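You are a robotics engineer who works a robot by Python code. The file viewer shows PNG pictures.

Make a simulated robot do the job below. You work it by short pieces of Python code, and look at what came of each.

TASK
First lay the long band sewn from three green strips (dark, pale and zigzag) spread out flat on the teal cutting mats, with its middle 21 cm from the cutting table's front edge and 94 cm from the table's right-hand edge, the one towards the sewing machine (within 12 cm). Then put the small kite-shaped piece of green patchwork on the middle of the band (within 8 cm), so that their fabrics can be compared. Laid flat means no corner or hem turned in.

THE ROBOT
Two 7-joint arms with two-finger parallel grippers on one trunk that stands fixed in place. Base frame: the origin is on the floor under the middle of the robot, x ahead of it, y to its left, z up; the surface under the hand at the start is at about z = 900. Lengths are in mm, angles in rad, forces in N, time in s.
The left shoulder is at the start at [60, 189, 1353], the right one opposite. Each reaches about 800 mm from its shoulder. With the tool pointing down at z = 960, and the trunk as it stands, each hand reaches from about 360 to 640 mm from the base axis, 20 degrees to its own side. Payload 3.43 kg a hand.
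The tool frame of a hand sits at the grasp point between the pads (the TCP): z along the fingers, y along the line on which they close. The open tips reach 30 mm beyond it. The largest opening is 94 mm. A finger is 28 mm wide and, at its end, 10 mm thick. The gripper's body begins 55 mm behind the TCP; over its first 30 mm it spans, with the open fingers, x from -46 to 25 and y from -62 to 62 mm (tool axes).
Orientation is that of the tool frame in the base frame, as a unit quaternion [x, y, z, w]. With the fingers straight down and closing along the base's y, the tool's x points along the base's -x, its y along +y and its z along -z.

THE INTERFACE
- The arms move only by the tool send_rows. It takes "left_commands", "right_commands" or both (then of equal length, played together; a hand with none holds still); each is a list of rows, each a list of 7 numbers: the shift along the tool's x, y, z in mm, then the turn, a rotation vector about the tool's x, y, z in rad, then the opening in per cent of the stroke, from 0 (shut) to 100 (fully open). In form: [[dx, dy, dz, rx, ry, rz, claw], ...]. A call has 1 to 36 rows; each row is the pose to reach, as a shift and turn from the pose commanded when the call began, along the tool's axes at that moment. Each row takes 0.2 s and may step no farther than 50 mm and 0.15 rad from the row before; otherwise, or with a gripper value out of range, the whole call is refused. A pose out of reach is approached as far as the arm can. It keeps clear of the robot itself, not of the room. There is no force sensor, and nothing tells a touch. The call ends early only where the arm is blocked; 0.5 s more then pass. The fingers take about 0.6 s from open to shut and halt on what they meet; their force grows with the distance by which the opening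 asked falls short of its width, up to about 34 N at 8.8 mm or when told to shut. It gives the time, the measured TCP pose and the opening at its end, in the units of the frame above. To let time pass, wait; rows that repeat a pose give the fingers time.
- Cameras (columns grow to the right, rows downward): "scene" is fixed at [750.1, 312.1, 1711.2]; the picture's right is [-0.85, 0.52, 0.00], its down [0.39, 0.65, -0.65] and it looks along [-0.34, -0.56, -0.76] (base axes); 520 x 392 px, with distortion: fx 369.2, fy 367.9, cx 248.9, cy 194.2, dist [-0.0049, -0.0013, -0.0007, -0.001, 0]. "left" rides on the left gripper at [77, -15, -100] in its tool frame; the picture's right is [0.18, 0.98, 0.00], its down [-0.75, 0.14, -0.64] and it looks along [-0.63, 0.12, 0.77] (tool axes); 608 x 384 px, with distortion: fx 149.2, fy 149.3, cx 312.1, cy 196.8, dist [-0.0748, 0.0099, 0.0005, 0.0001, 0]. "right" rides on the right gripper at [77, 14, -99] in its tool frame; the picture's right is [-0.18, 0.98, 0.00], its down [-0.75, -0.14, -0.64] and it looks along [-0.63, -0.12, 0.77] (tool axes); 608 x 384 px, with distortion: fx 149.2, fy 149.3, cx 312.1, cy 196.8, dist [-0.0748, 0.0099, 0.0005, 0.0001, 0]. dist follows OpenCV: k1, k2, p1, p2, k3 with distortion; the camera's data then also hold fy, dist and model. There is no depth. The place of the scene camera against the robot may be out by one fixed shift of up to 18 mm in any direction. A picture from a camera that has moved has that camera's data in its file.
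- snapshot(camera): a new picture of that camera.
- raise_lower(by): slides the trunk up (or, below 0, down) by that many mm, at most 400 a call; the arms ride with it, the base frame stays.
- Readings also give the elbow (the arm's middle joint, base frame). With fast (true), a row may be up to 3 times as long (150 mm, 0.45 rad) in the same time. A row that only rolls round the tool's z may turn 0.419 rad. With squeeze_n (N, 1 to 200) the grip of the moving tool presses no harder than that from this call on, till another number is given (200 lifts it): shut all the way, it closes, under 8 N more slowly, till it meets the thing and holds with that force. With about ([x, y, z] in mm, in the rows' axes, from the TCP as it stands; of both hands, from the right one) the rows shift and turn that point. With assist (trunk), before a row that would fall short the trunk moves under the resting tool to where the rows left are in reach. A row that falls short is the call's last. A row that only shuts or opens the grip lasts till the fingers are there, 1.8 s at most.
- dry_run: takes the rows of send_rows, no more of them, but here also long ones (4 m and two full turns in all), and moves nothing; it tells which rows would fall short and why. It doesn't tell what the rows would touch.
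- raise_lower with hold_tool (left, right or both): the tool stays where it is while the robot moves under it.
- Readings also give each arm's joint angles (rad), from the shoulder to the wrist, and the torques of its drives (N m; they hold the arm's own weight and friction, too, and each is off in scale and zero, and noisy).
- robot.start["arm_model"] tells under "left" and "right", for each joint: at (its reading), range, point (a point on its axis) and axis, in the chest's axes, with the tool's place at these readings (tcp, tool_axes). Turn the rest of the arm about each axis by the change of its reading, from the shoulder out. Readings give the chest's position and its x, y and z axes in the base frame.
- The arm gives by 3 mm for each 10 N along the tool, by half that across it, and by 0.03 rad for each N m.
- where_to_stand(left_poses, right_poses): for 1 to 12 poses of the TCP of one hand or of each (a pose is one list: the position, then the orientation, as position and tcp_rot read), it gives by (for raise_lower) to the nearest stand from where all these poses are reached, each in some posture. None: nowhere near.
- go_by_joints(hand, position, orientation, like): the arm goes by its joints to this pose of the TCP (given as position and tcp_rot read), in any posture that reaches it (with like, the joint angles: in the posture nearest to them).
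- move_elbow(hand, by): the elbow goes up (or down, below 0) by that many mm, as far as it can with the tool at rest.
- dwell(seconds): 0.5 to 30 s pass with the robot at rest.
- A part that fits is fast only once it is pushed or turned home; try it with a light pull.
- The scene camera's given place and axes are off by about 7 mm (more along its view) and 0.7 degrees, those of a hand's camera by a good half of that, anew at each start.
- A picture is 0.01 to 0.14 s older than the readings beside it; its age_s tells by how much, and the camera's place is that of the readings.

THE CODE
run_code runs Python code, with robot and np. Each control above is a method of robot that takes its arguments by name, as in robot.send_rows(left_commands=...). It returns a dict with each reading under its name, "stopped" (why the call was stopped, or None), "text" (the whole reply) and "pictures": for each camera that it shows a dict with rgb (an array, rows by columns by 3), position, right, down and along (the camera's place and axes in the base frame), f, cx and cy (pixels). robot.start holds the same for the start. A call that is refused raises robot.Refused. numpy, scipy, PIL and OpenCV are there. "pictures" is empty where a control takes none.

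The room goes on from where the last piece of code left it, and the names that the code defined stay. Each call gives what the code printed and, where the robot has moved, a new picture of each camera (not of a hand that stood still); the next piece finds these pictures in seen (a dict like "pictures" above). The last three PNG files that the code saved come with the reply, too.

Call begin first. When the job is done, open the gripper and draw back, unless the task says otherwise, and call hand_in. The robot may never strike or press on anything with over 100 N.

Request:
begin()

```text
The code runs in /workdir/runs/start0.
clock: 0.0
left_position: [280.1, -57.1, 1237.8]
left_tcp_rot: [0.0, 1.0, 0.001, 0.0]
left_grip_width: 93.9
left_joint angles: [-0.836, 0.284, 0.11, 2.096, 0.0, 0.649, 0.836]
left_joint torques: [-0.68, -10.24, -6.35, -6.16, 0.06, 0.19, -0.1]
left_elbow: [152.5, 91.3, 1636.2]
right_position: [260.2, -366.1, 1209.4]
right_tcp_rot: [0.0, 1.0, 0.001, 0.0]
right_grip_width: 93.7
right_joint angles: [0.721, 0.119, 0.3, 2.267, 0.0, 0.456, -0.721]
right_joint torques: [0.11, -7.34, -9.39, -3.58, 0.09, -0.02, 0.03]
right_elbow: [145.8, -265.4, 1640.8]
trunk travel left (down, up): [-925.0, 65.0]
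chest position: [1.0, -2.0, 1353.2]
chest axes: [[1.0, 0.0002, -0.0007], [-0.0002, 1.0, 0.0012], [0.0007, -0.0012, 1.0]]
at 0 s; pictures: scene, right, left
```

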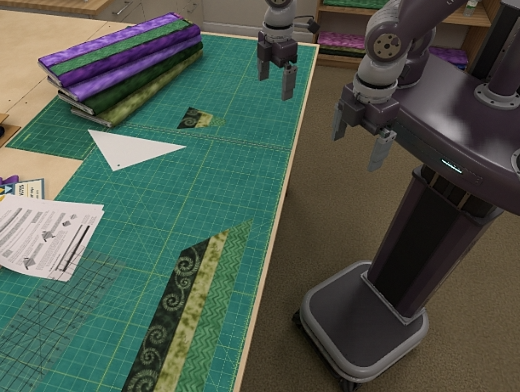

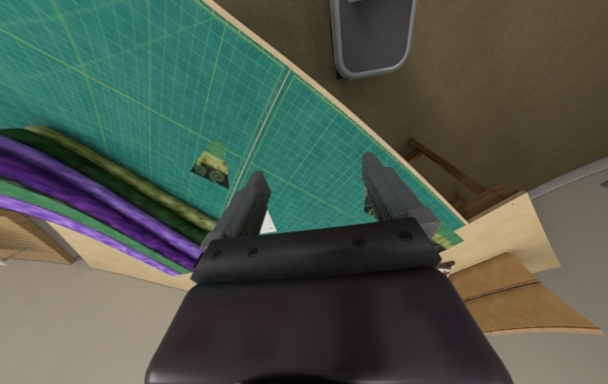

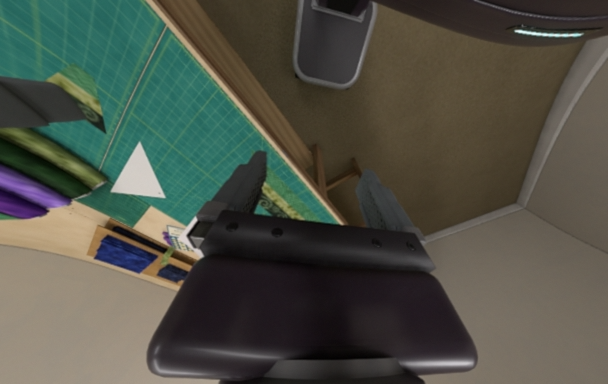

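```python
import numpy as np, cv2
from PIL import Image
from scipy.spatial.transform import Rotation as R
print(robot.start.keys())
P=robot.start['pictures']
for k,v in P.items():
    print(k,{a:b for a,b in v.items() if a!='rgb'})
print(robot.start['arm_model'])
def save(p,name,s=2,crop=None):
    im=p['rgb']
    if crop: im=im[crop[1]:crop[3],crop[0]:crop[2]]
    Image.fromarray(cv2.resize(im,None,fx=s,fy=s,interpolation=cv2.INTER_CUBIC)).save(name)
save(P['scene'],'s.png',3)
save(P['right'],'r.png',2.5)
save(P['left'],'l.png',2.5)
```

```text
dict_keys(['stopped', 'text', 'clock', 'left_position', 'left_tcp_rot', 'left_grip_width', 'left_joint angles', 'left_joint torques', 'left_elbow', 'right_position', 'right_tcp_rot', 'right_grip_width', 'right_joint angles', 'right_joint torques', 'right_elbow', 'trunk travel left (down, up)', 'chest position', 'chest axes', 'pictures', 'arm_model'])
scene {'position': array([ 750.1,  312.1, 1711.2]), 'right': array([-0.8539,  0.5204,  0.    ]), 'down': array([ 0.3943,  0.6469, -0.6527]), 'along': array([-0.3397, -0.5574, -0.7576]), 'f': 369.2, 'cx': 248.9, 'cy': 194.2, 'fy': 367.9, 'dist': array([-0.0049, -0.0013, -0.0007, -0.001 ,  0.    ]), 'model': 'radial', 'age_s': 0.041}
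right {'position': array([ 182.9, -350.5, 1308.2]), 'right': array([1.847e-01, 9.828e-01, 7.000e-04]), 'down': array([ 0.7542, -0.1421,  0.6411]), 'along': array([ 0.6302, -0.1179, -0.7675]), 'f': 149.2, 'cx': 312.1, 'cy': 196.8, 'fy': 149.3, 'dist': array([-0.0748,  0.0099,  0.0005,  0.0001,  0.    ]), 'model': 'radial', 'age_s': 0.021}
left {'position': array([ 205.2,  -71.4, 1337.6]), 'right': array([-0.1847,  0.9827,  0.0024]), 'down': array([0.754 , 0.1401, 0.6417]), 'along': array([ 0.6304,  0.1204, -0.7669]), 'f': 149.2, 'cx': 312.1, 'cy': 196.8, 'fy': 149.3, 'dist': array([-0.0748,  0.0099,  0.0005,  0.0001,  0.    ]), 'model': 'radial', 'age_s': 0.026}
{'left': {'at': [-0.83654, 0.28466, 0.1103, 2.09666, 0.0, 0.64996, 0.83671], 'range': [[-2.25147, 2.25147], [-0.31416, 2.70526], [-0.45379, 1.65806], [0.03491, 2.56563], [-2.86234, 2.86234], [-2.00713, 0.95993], [-3.00197, 3.00197]], 'point': [[59.2, 190.3, -99.8], [59.1, 190.4, 0.2], [88.9, 157.5, 152.6], [151.2, 88.5, 286.0], [204.8, 29.1, 238.1], [279.5, -53.7, 91.8], [279.5, -53.8, 21.8]], 'axis': [[-0.0007, 0.0012, 1.0], [0.7423, 0.67, -0.0003], [0.7423, 0.67, -0.0003], [0.7423, 0.67, -0.0003], [-0.4059, 0.4501, 0.7954], [0.7423, 0.67, -0.0003], [-0.0006, 0.0011, 1.0]], 'slides': [False, False, False, False, False, False, False], 'tcp': [279.6, -53.9, -113.2], 'tool_axes': [[-1.0, -0.0001, -0.0006], [-0.0001, 1.0, -0.0011], [0.0006, -0.0011, -1.0]]}, 'right': {'at': [0.72082, 0.11833, 0.29967, 2.26788, -0.00017, 0.45553, -0.72082], 'range': [[-2.25147, 2.25147], [-0.31416, 2.70526], [-0.45379, 1.65806], [0.03491, 2.56563], [-2.86234, 2.86234], [-2.00713, 0.95993], [-3.00197, 3.00197]], 'point': [[59.2, -187.4, -99.3], [59.1, -187.3, 0.7], [73.1, -199.5, 158.3], [145.2, -262.8, 289.5], [197.3, -308.5, 227.1],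 [258.2, -362.1, 62.0], [258.2, -362.2, -8.0]], 'axis': [[0.0007, -0.0012, -1.0], [0.66, 0.7512, -0.0004], [0.66, 0.7512, -0.0004], [0.66, 0.7512, -0.0004], [0.3311, -0.2914, -0.8974], [0.6599, 0.7514, -0.0005], [0.0006, -0.0012, -1.0]], 'slides': [False, False, False, False, False, False, False], 'tcp': [258.3, -362.4, -143.0], 'tool_axes': [[-1.0, -0.0001, -0.0006], [-0.0001, 1.0, -0.0012], [0.0006, -0.0012, -1.0]]}}
at 0 s; pictures: s.png, r.png, l.png
```

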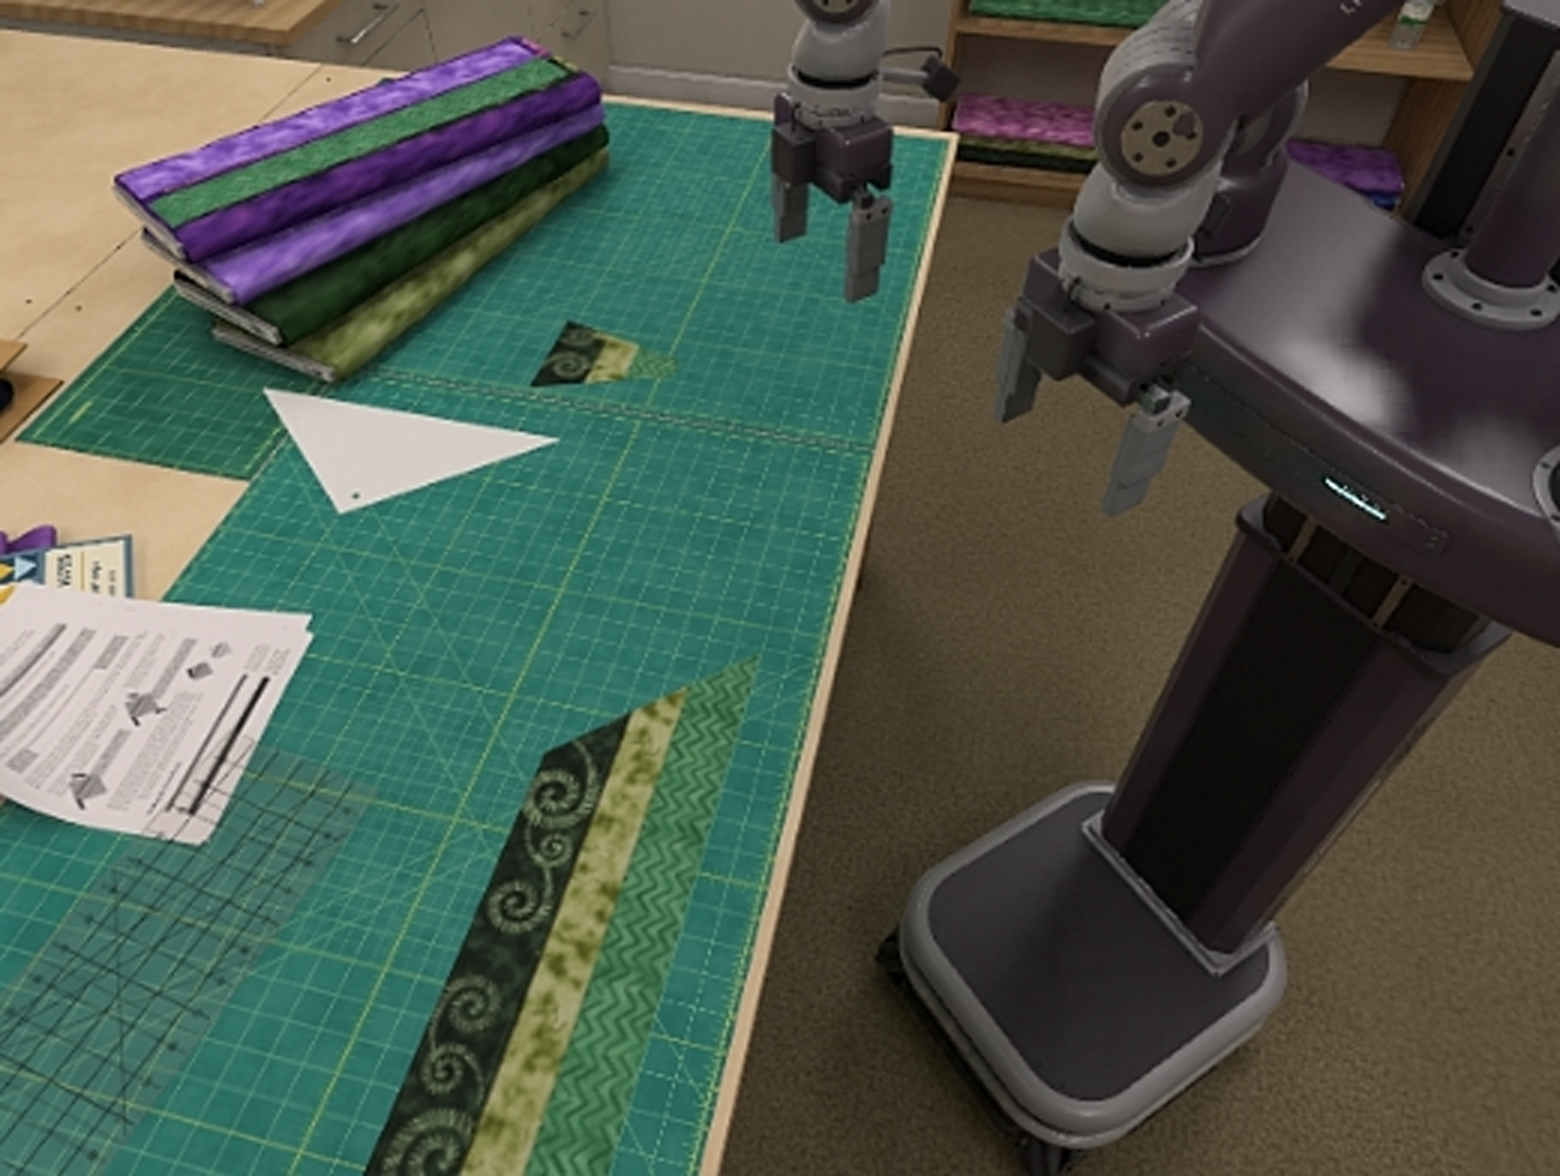

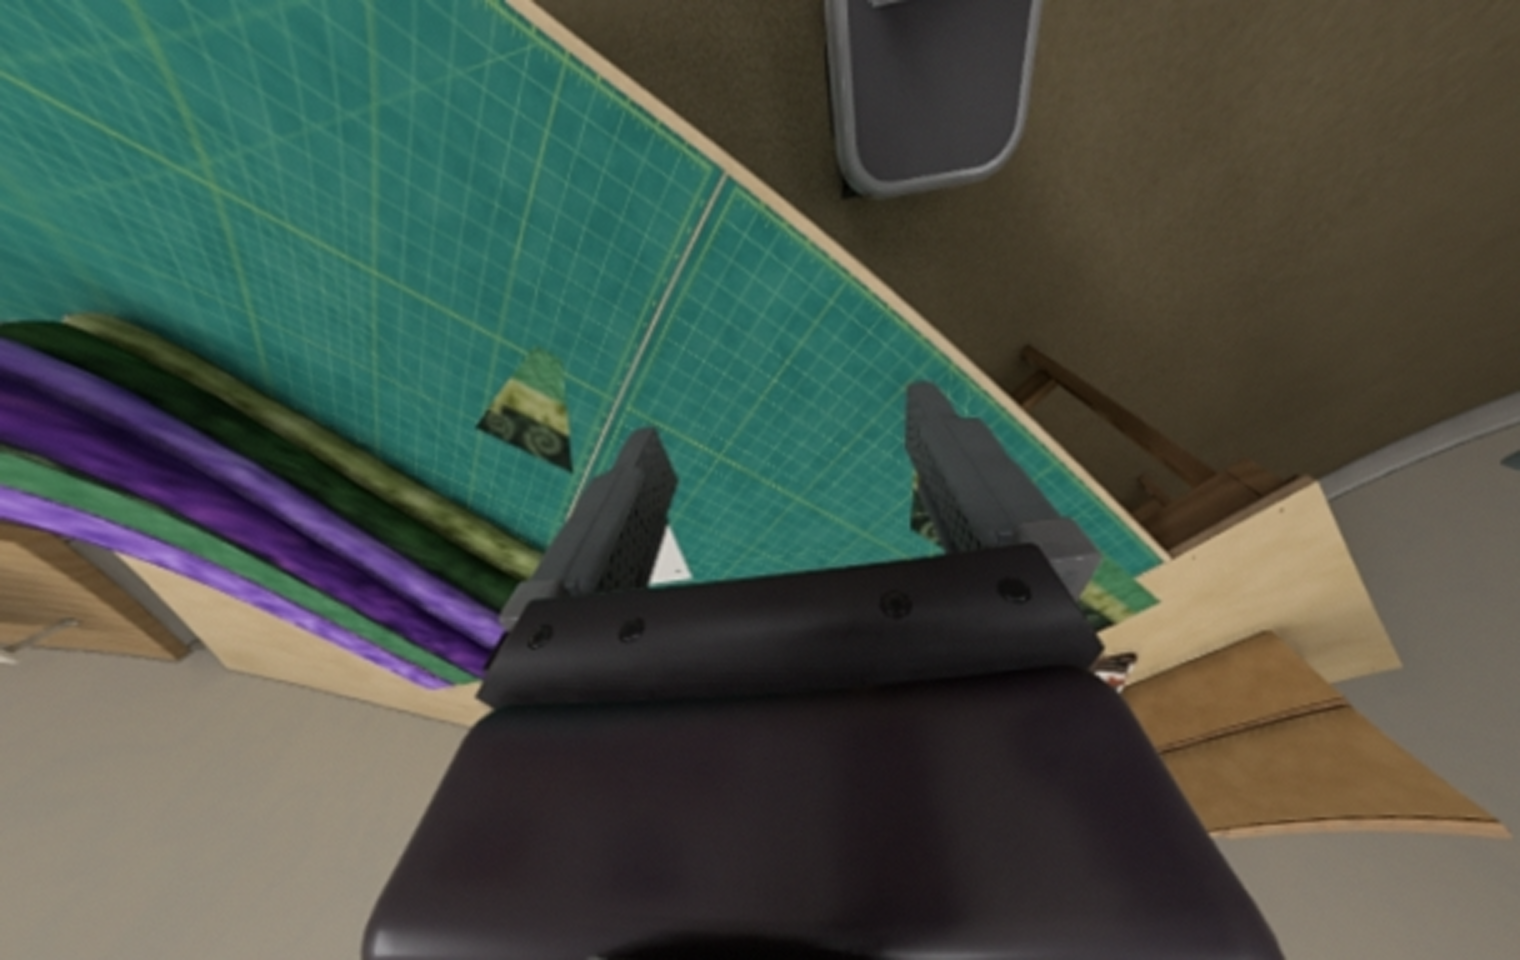

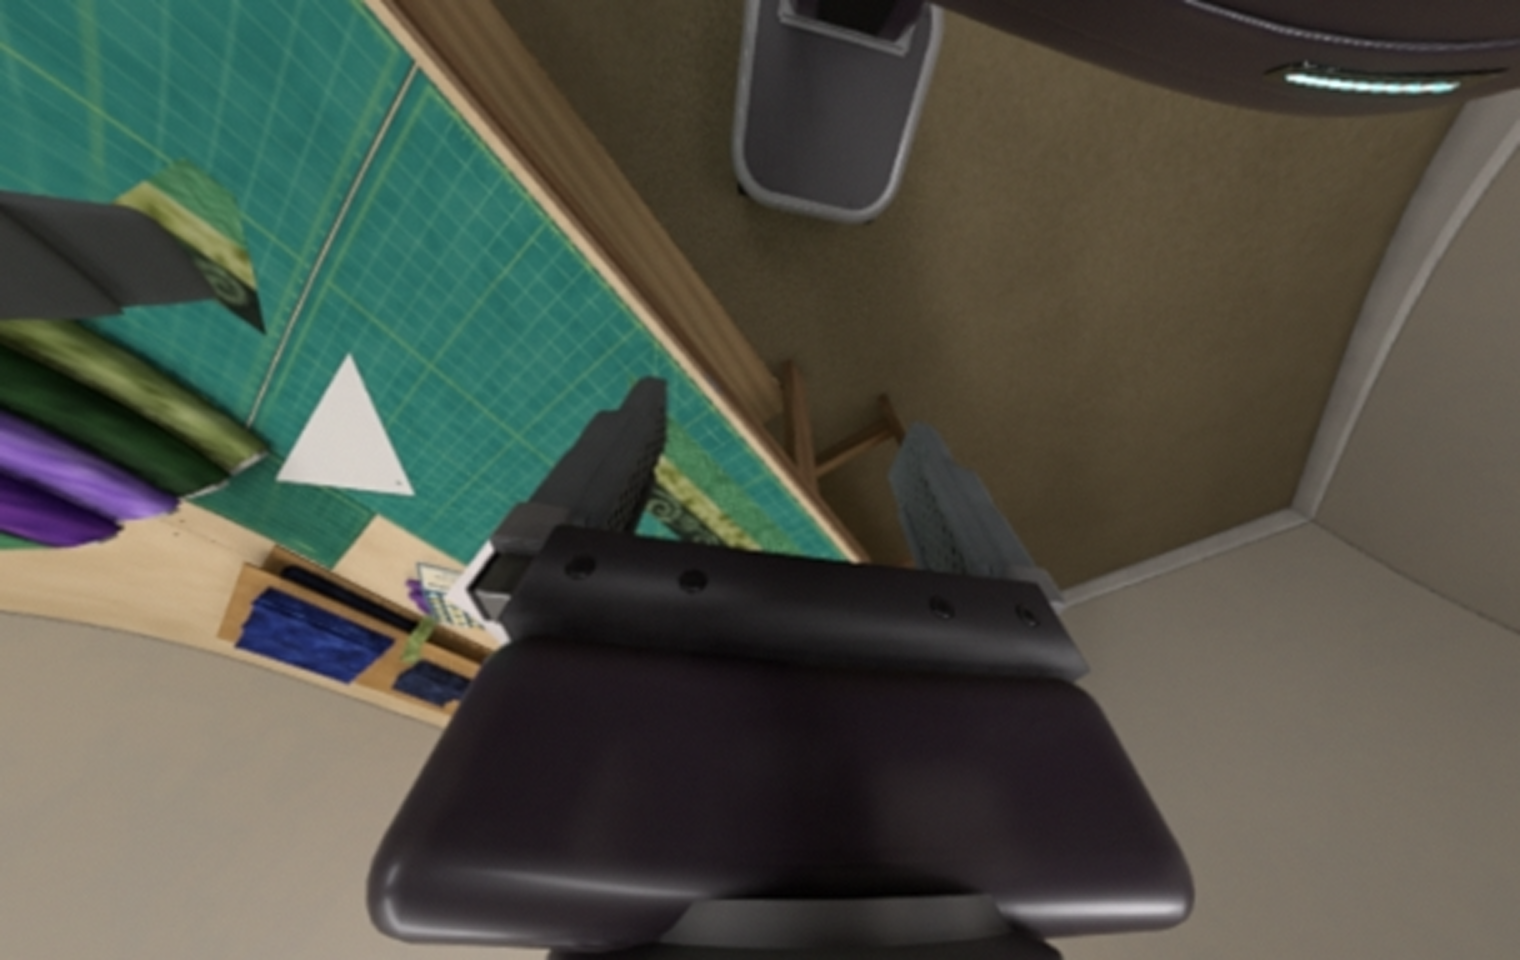

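```python
def proj(p,X):
    X=np.asarray(X,float); sh=X.shape[:-1]
    d=X.reshape(-1,3)-p['position']
    z=d@p['along']; x=d@p['right']/z; y=d@p['down']/z
    k1,k2,p1,p2,k3=p['dist']; r2=x*x+y*y
    rad=1+k1*r2+k2*r2**2+k3*r2**3
    xd=x*rad+2*p1*x*y+p2*(r2+2*x*x); yd=y*rad+p1*(r2+2*y*y)+2*p2*x*y
    u=p['f']*xd+p['cx']; v=p['fy']*yd+p['cy']
    bad=(z<=1)|(r2>12)
    u[bad]=-1e4; v[bad]=-1e4
    return np.stack([u,v],-1).reshape(sh+(2,))
def ray(p,u,v):
    K=np.array([[p['f'],0,p['cx']],[0,p['fy'],p['cy']],[0,0,1]])
    n=cv2.undistortPointsIter(np.array([[[u,v]]],float),K,np.array(p['dist']),None,None,(cv2.TERM_CRITERIA_COUNT|cv2.TERM_CRITERIA_EPS,200,1e-9))[0,0]
    d=p['right']*n[0]+p['down']*n[1]+p['along']
    return d/np.linalg.norm(d)
def hit(p,u,v,z=900):
    d=ray(p,u,v); t=(z-p['position'][2])/d[2]
    return p['position']+t*d
def tri(lst):
    A=np.zeros((3,3));b=np.zeros(3)
    for p,u,v in lst:
        d=ray(p,u,v);M=np.eye(3)-np.outer(d,d);A+=M;b+=M@p['position']
    X=np.linalg.solve(A,b)
    return X,[np.round(proj(p,X)-[u,v],1) for p,u,v in lst]
def ortho(p,name=None,z=900,xr=(-400,1400),yr=(-1400,700),res=1.5,grid=100):
    # picture: up = +x, left = +y
    xs=np.arange(xr[1],xr[0],-res); ys=np.arange(yr[1],yr[0],-res)
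    Y,X=np.meshgrid(ys,xs)
    uv=proj(p,np.stack([X,Y,np.full_like(X,z)],-1)).astype(np.float32)
    im=cv2.remap(p['rgb'],uv[...,0],uv[...,1],cv2.INTER_CUBIC)
    im=np.ascontiguousarray(im)
    if grid:
        for x in range(int(np.ceil(xr[0]/grid))*grid,xr[1],grid):
            for y in range(int(np.ceil(yr[0]/grid))*grid,yr[1],grid):
                c=(int((yr[1]-y)/res),int((xr[1]-x)/res))
                cv2.drawMarker(im,c,(255,60,60),cv2.MARKER_CROSS,6,1)
            cv2.putText(im,str(x),(2,int((xr[1]-x)/res)+4),cv2.FONT_HERSHEY_SIMPLEX,0.4,(255,255,0),1)
        for y in range(int(np.ceil(yr[0]/grid))*grid,yr[1],grid):
            cv2.putText(im,str(y),(int((yr[1]-y)/res)-14,12),cv2.FONT_HERSHEY_SIMPLEX,0.4,(255,255,0),1)
    if name: Image.fromarray(im).save(name)
    return im
for k in P: ortho(P[k],k+'_o.png')
S,Rr,L=P['scene'],P['right'],P['left']
print(tri([(S,558/3,439/3),(Rr,667/2.5,525/2.5),(L,349/2.5,353/2.5)]))
print(tri([(S,340/3,514/3),(Rr,691/2.5,578/2.5),(L,414/2.5,494/2.5)]))
print(tri([(S,531/3,385/3),(Rr,573/2.5,472/2.5),(L,265/2.5,334/2.5)]))
print(tri([(S,874/3,450/3),(Rr,727/2.5,174/2.5),(L,415/2.5,63/2.5)]))
```

```text
(array([ 458.0384976 , -545.77750985,  943.79787038]), [array([ 0.1, -5.9]), array([  1.3, -12.7]), array([ 1.8, 13. ])])
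(array([ 692.43681189, -607.48798165,  887.00652576]), [array([-1.5, -2.5]), array([ 0.9, -1.3]), array([0.9, 0. ])])
(array([ 434.77041877, -696.52027232,  885.94524116]), [array([-1.1, -1.9]), array([ 1.1, -0.8]), array([ 1.2, -0.3])])
(array([ 158.31361558, -394.17791533,  885.11178862]), [array([-0.8, -1.3]), array([-0.1,  0.2]), array([3. , 0.3])])
at 0 s; pictures: scene_o.png, right_o.png, left_o.png
```

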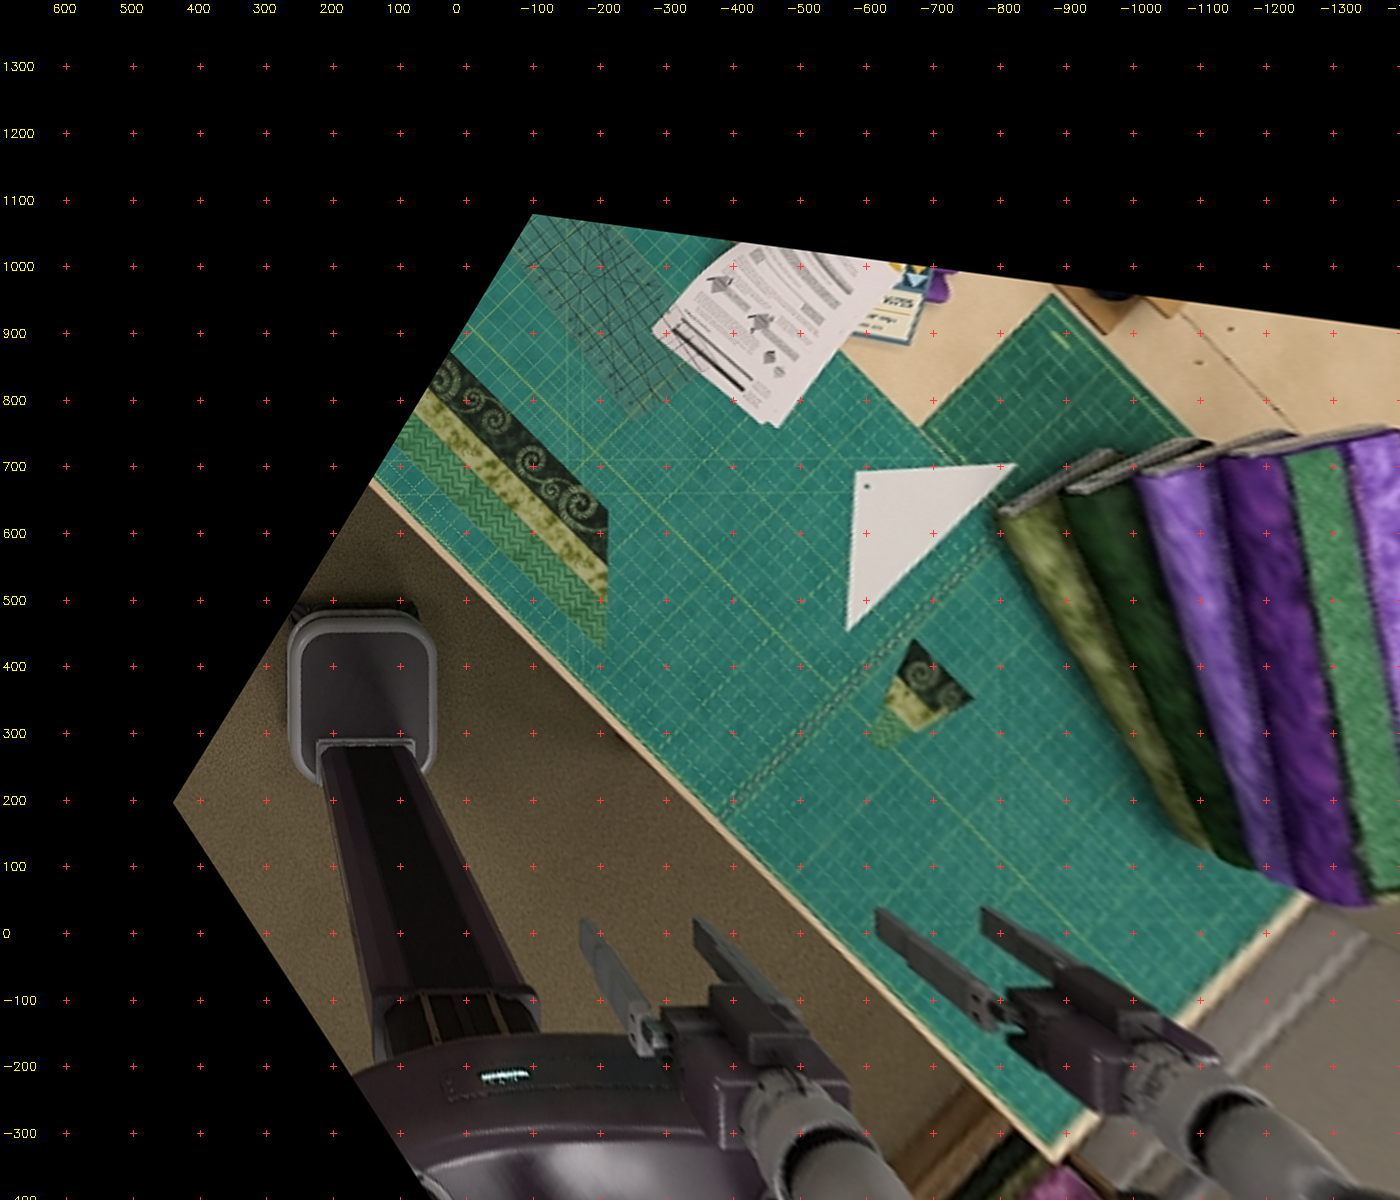

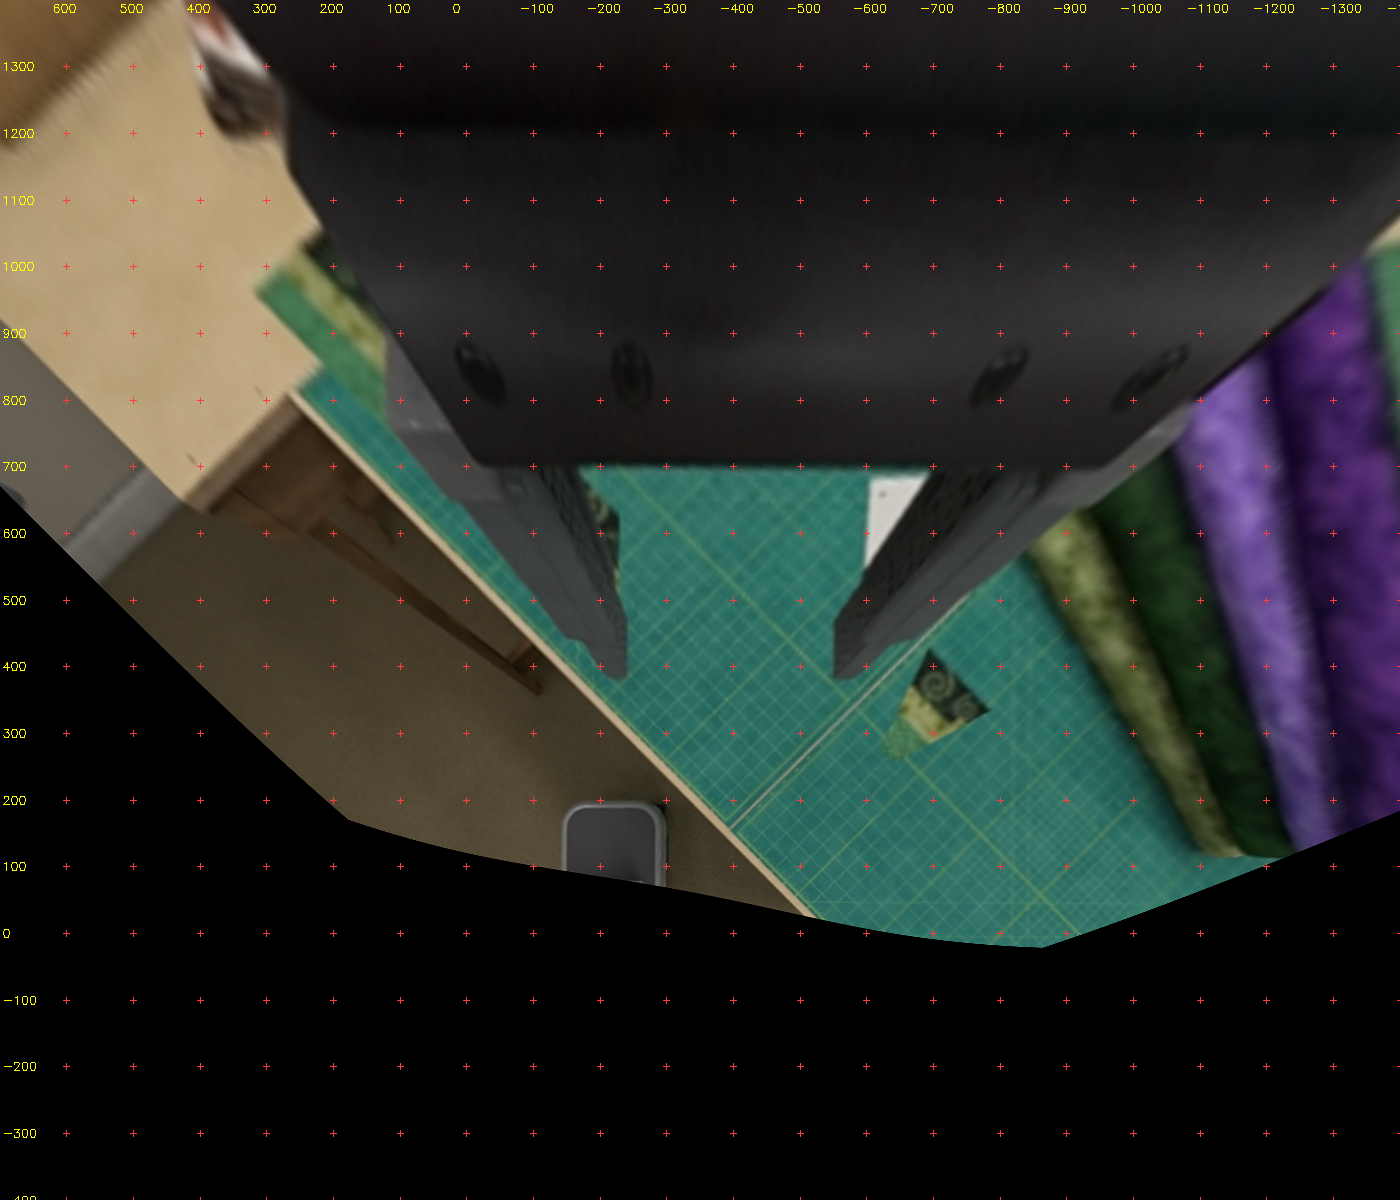

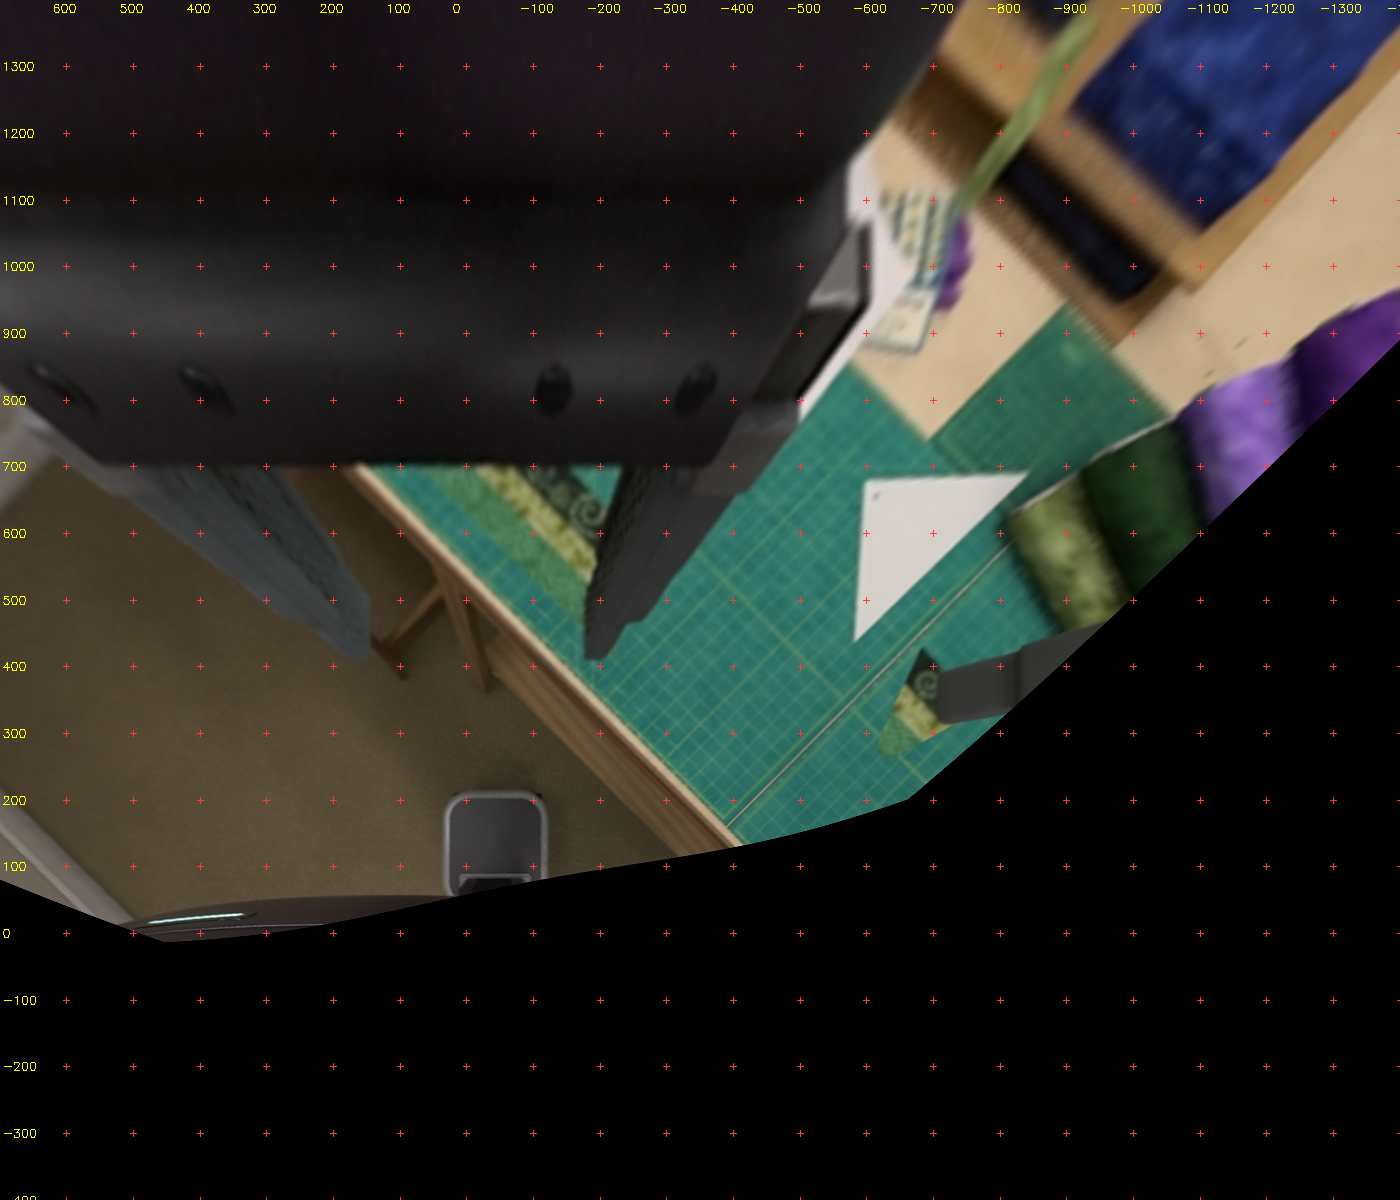

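```python
last=robot.start
cmd={}
def sync(r,hands=('left','right')):
    for h in hands:
        cmd[h]=[np.array(r[h+'_position'],float),R.from_quat(r[h+'_tcp_rot'])]
sync(last)
grip={'left':100,'right':100}
R0=R.from_quat([0,1,0,0])
def ori(yaw=0,pitch=0,roll=0):
    # yaw about base z (deg); pitch>0: fingers lean away (toward yaw dir); roll about heading
    return R.from_euler('z',yaw,degrees=True)*R.from_euler('y',-pitch,degrees=True)*R.from_euler('x',roll,degrees=True)*R0
def mkrows(h,wps,step=30,astep=0.1,n=None):
    # wps: list of (pos,rot,grip)
    p0,r0=cmd[h]; pp,rp,gp=p0,r0,grip[h]; rows=[]
    for i,(p,r,g) in enumerate(wps):
        p=pp if p is None else np.array(p,float); r=rp if r is None else r; g=gp if g is None else g
        rv=(rp.inv()*r).as_rotvec()
        k=max(1,int(np.ceil(np.linalg.norm(p-pp)/step)),int(np.ceil(np.linalg.norm(rv)/astep)))
        if n: k=n[i] if hasattr(n,'__len__') else n
        for j in range(1,k+1):
            t=j/k; pj=pp+(p-pp)*t; rj=rp*R.from_rotvec(rv*t)
            rows.append([float(a) for a in list(r0.inv().apply(pj-p0))+list((r0.inv()*rj).as_rotvec())+[gp+(g-gp)*t]])
        pp,rp,gp=p,r,g
    return rows,(pp,rp,gp)
def rep(r,hands=('left','right')):
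    print('t',r.get('clock'),'stopped:',r['stopped'])
    for h in hands:
        if h+'_position' in r:
            e=(cmd[h][1].inv()*R.from_quat(r[h+'_tcp_rot'])).magnitude()
            print(' ',h,r[h+'_position'],'err',np.round(np.array(r[h+'_position'])-cmd[h][0],1),round(e,3),'w',r[h+'_grip_width'],'q',r[h+'_joint angles'],'tq',r[h+'_joint torques'])
def move(h,pos=None,rot=None,g=None,step=30,astep=0.1,n=None,wps=None,quiet=False,**kw):
    global last
    rows,end=mkrows(h,wps or [(pos,rot,g)],step,astep,n)
    r=robot.send_rows(**{h+'_commands':rows},**kw); last=r
    cmd[h]=[end[0],end[1]]; grip[h]=end[2]
    if not quiet or r['stopped']: rep(r,(h,))
    if r['stopped']: print(r['text']); sync(r,(h,))
    return r
def dry(h,pos=None,rot=None,wps=None,step=60,astep=0.3):
    rows,end=mkrows(h,wps or [(pos,rot,None)],step,astep)
    r=robot.dry_run(**{h+'_commands':rows}); print(r['text'])
dry('left',[480,120,1250],ori(0,35))
dry('right',[250,-560,1250],ori(-100,35))
```

```text
every row is in reach
every row is in reach
at 0 s; pictures: scene
```

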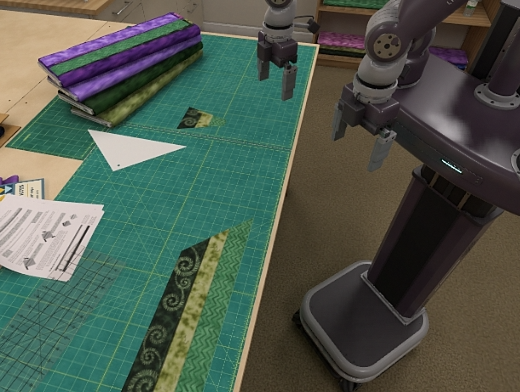

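```python
r=move('left',[620,100,1250],ori(0,40),step=40)
r=move('right',[200,-620,1270],ori(-120,55),step=40)
SL1=robot.snapshot(camera='left')['pictures']['left']
SR1=robot.snapshot(camera='right')['pictures']['right']
save(SL1,'l.png',2.5); save(SR1,'r.png',2.5)
ortho(SL1,'lo.png',z=890,xr=(300,1300),yr=(-600,600),res=1)
```

```text
t 3.1 stopped: None
  left [620.4, 100.7, 1250.3] err [0.4 0.7 0.3] 0.006 w 93.9 q [-0.199, 0.545, 0.251, 1.555, -0.878, 0.164, 1.023] tq [-0.41, -16.38, -8.58, -7.27, -0.19, -0.17, -0.02]
t 9.1 stopped: None
  right [200.4, -617.8, 1271.7] err [0.4 2.2 1.7] 0.005 w 93.7 q [0.902, 0.086, 0.876, 1.515, -1.426, 0.88, 2.306] tq [0.52, -9.54, -14.15, -5.18, -0.55, 0.82, -0.02]
at 9 s; pictures: scene, right, left, l.png, r.png, lo.png
```

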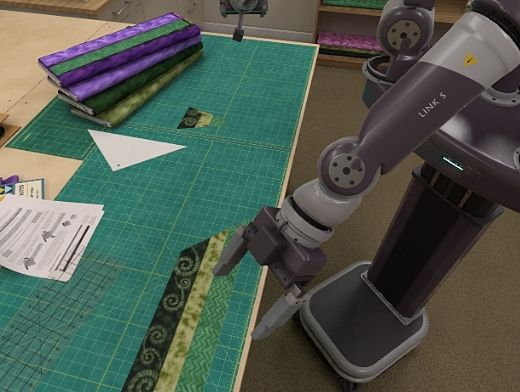

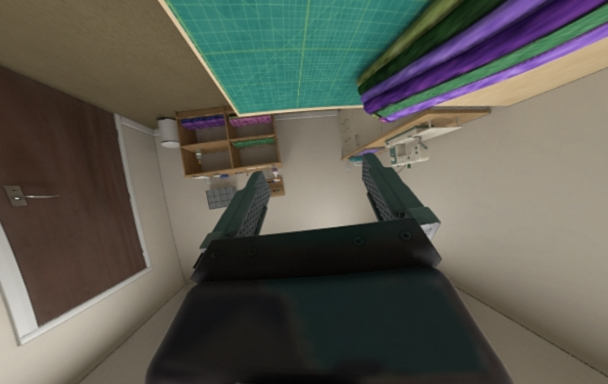

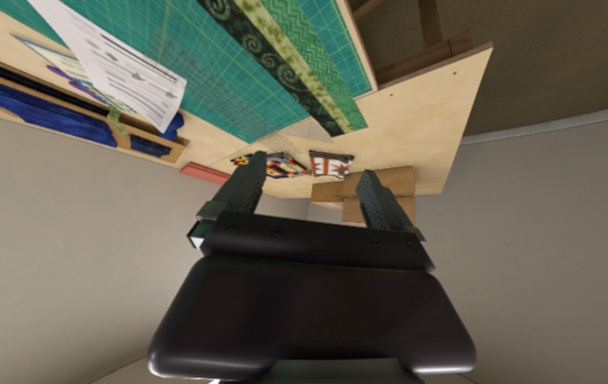

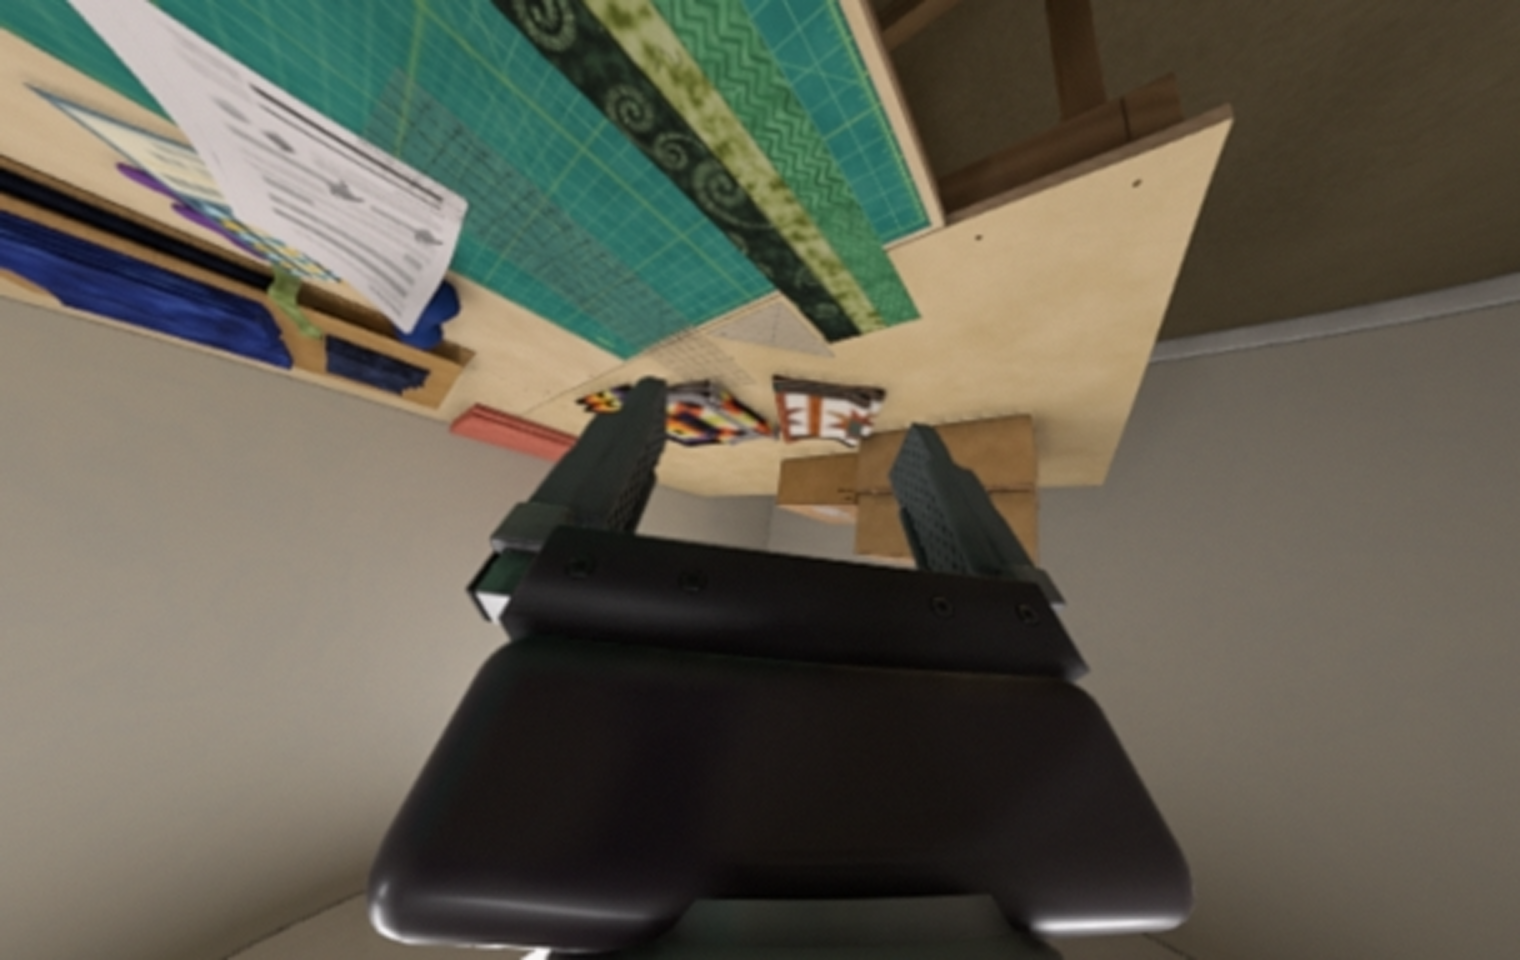

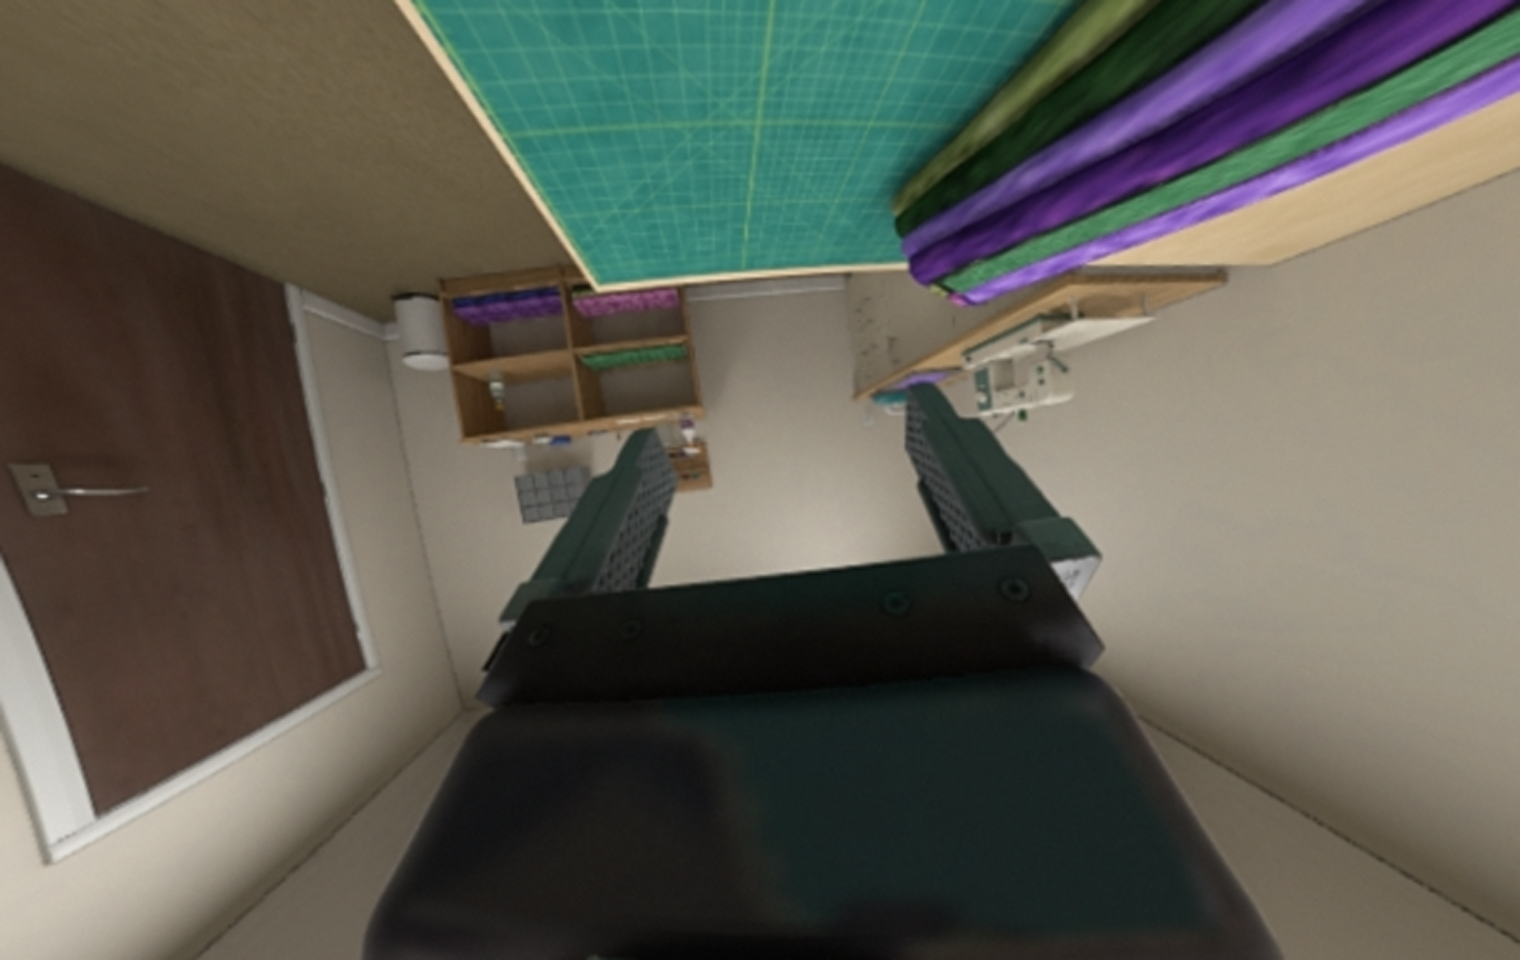

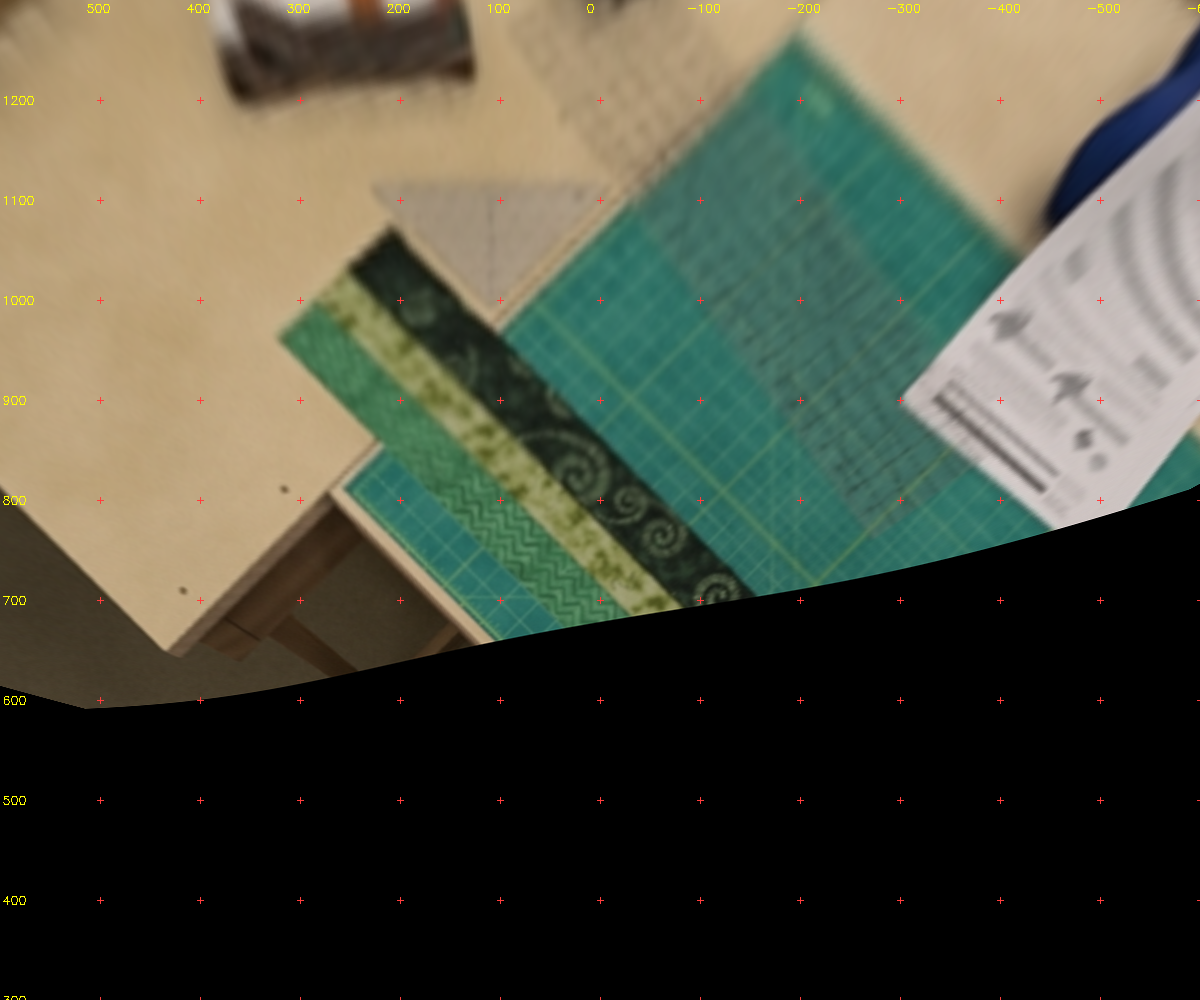

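```python
print(tri([(S,958/3,134/3),(SR1,595/2.5,291/2.5)]))
for z in (885,890,895,900): print(z,hit(SR1,595/2.5,291/2.5,z),hit(S,958/3,134/3,z))
r=move('right',[300,-650,1150],ori(-60,5),step=40)
SR2=robot.snapshot(camera='right')['pictures']['right']
r=move('left',[560,-110,1100],ori(-20,5),step=40)
SL2=robot.snapshot(camera='left')['pictures']['left']
ortho(SL2,'lo.png',z=895,xr=(200,1000),yr=(-600,400),res=1)
ortho(SR2,'ro.png',z=895,xr=(-400,700),yr=(-1200,0),res=1)
```

```text
(array([-362.80895642, -897.49910641,  894.11739148]), [array([ 0.3, -1.8]), array([-0.5, -1.8])])
885 [-393.49046635 -916.94874138  885.        ] [-363.29287037 -898.22012802  885.        ]
890 [-384.69920957 -911.66171115  890.        ] [-356.55483557 -890.89550851  890.        ]
895 [-375.90795279 -906.37468091  895.        ] [-349.81680077 -883.570889    895.        ]
900 [-367.116696   -901.08765068  900.        ] [-343.07876597 -876.24626949  900.        ]
t 12.4 stopped: None
  right [298.9, -647.5, 1150.0] err [-1.1  2.5  0. ] 0.004 w 93.7 q [1.094, 0.88, 0.133, 1.311, 0.009, 0.726, -0.054] tq [0.32, -15.52, -14.79, -5.51, 0.1, -0.21, 0.03]
t 14.6 stopped: None
  left [560.8, -108.6, 1100.5] err [0.8 1.4 0.5] 0.007 w 93.9 q [-0.536, 1.323, -0.11, 0.925, -0.014, 0.918, 0.197] tq [-0.08, -21.05, -9.32, -7.31, 0.06, 0.07, -0.15]
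at 15 s; pictures: scene, right, left, lo.png, ro.png
```

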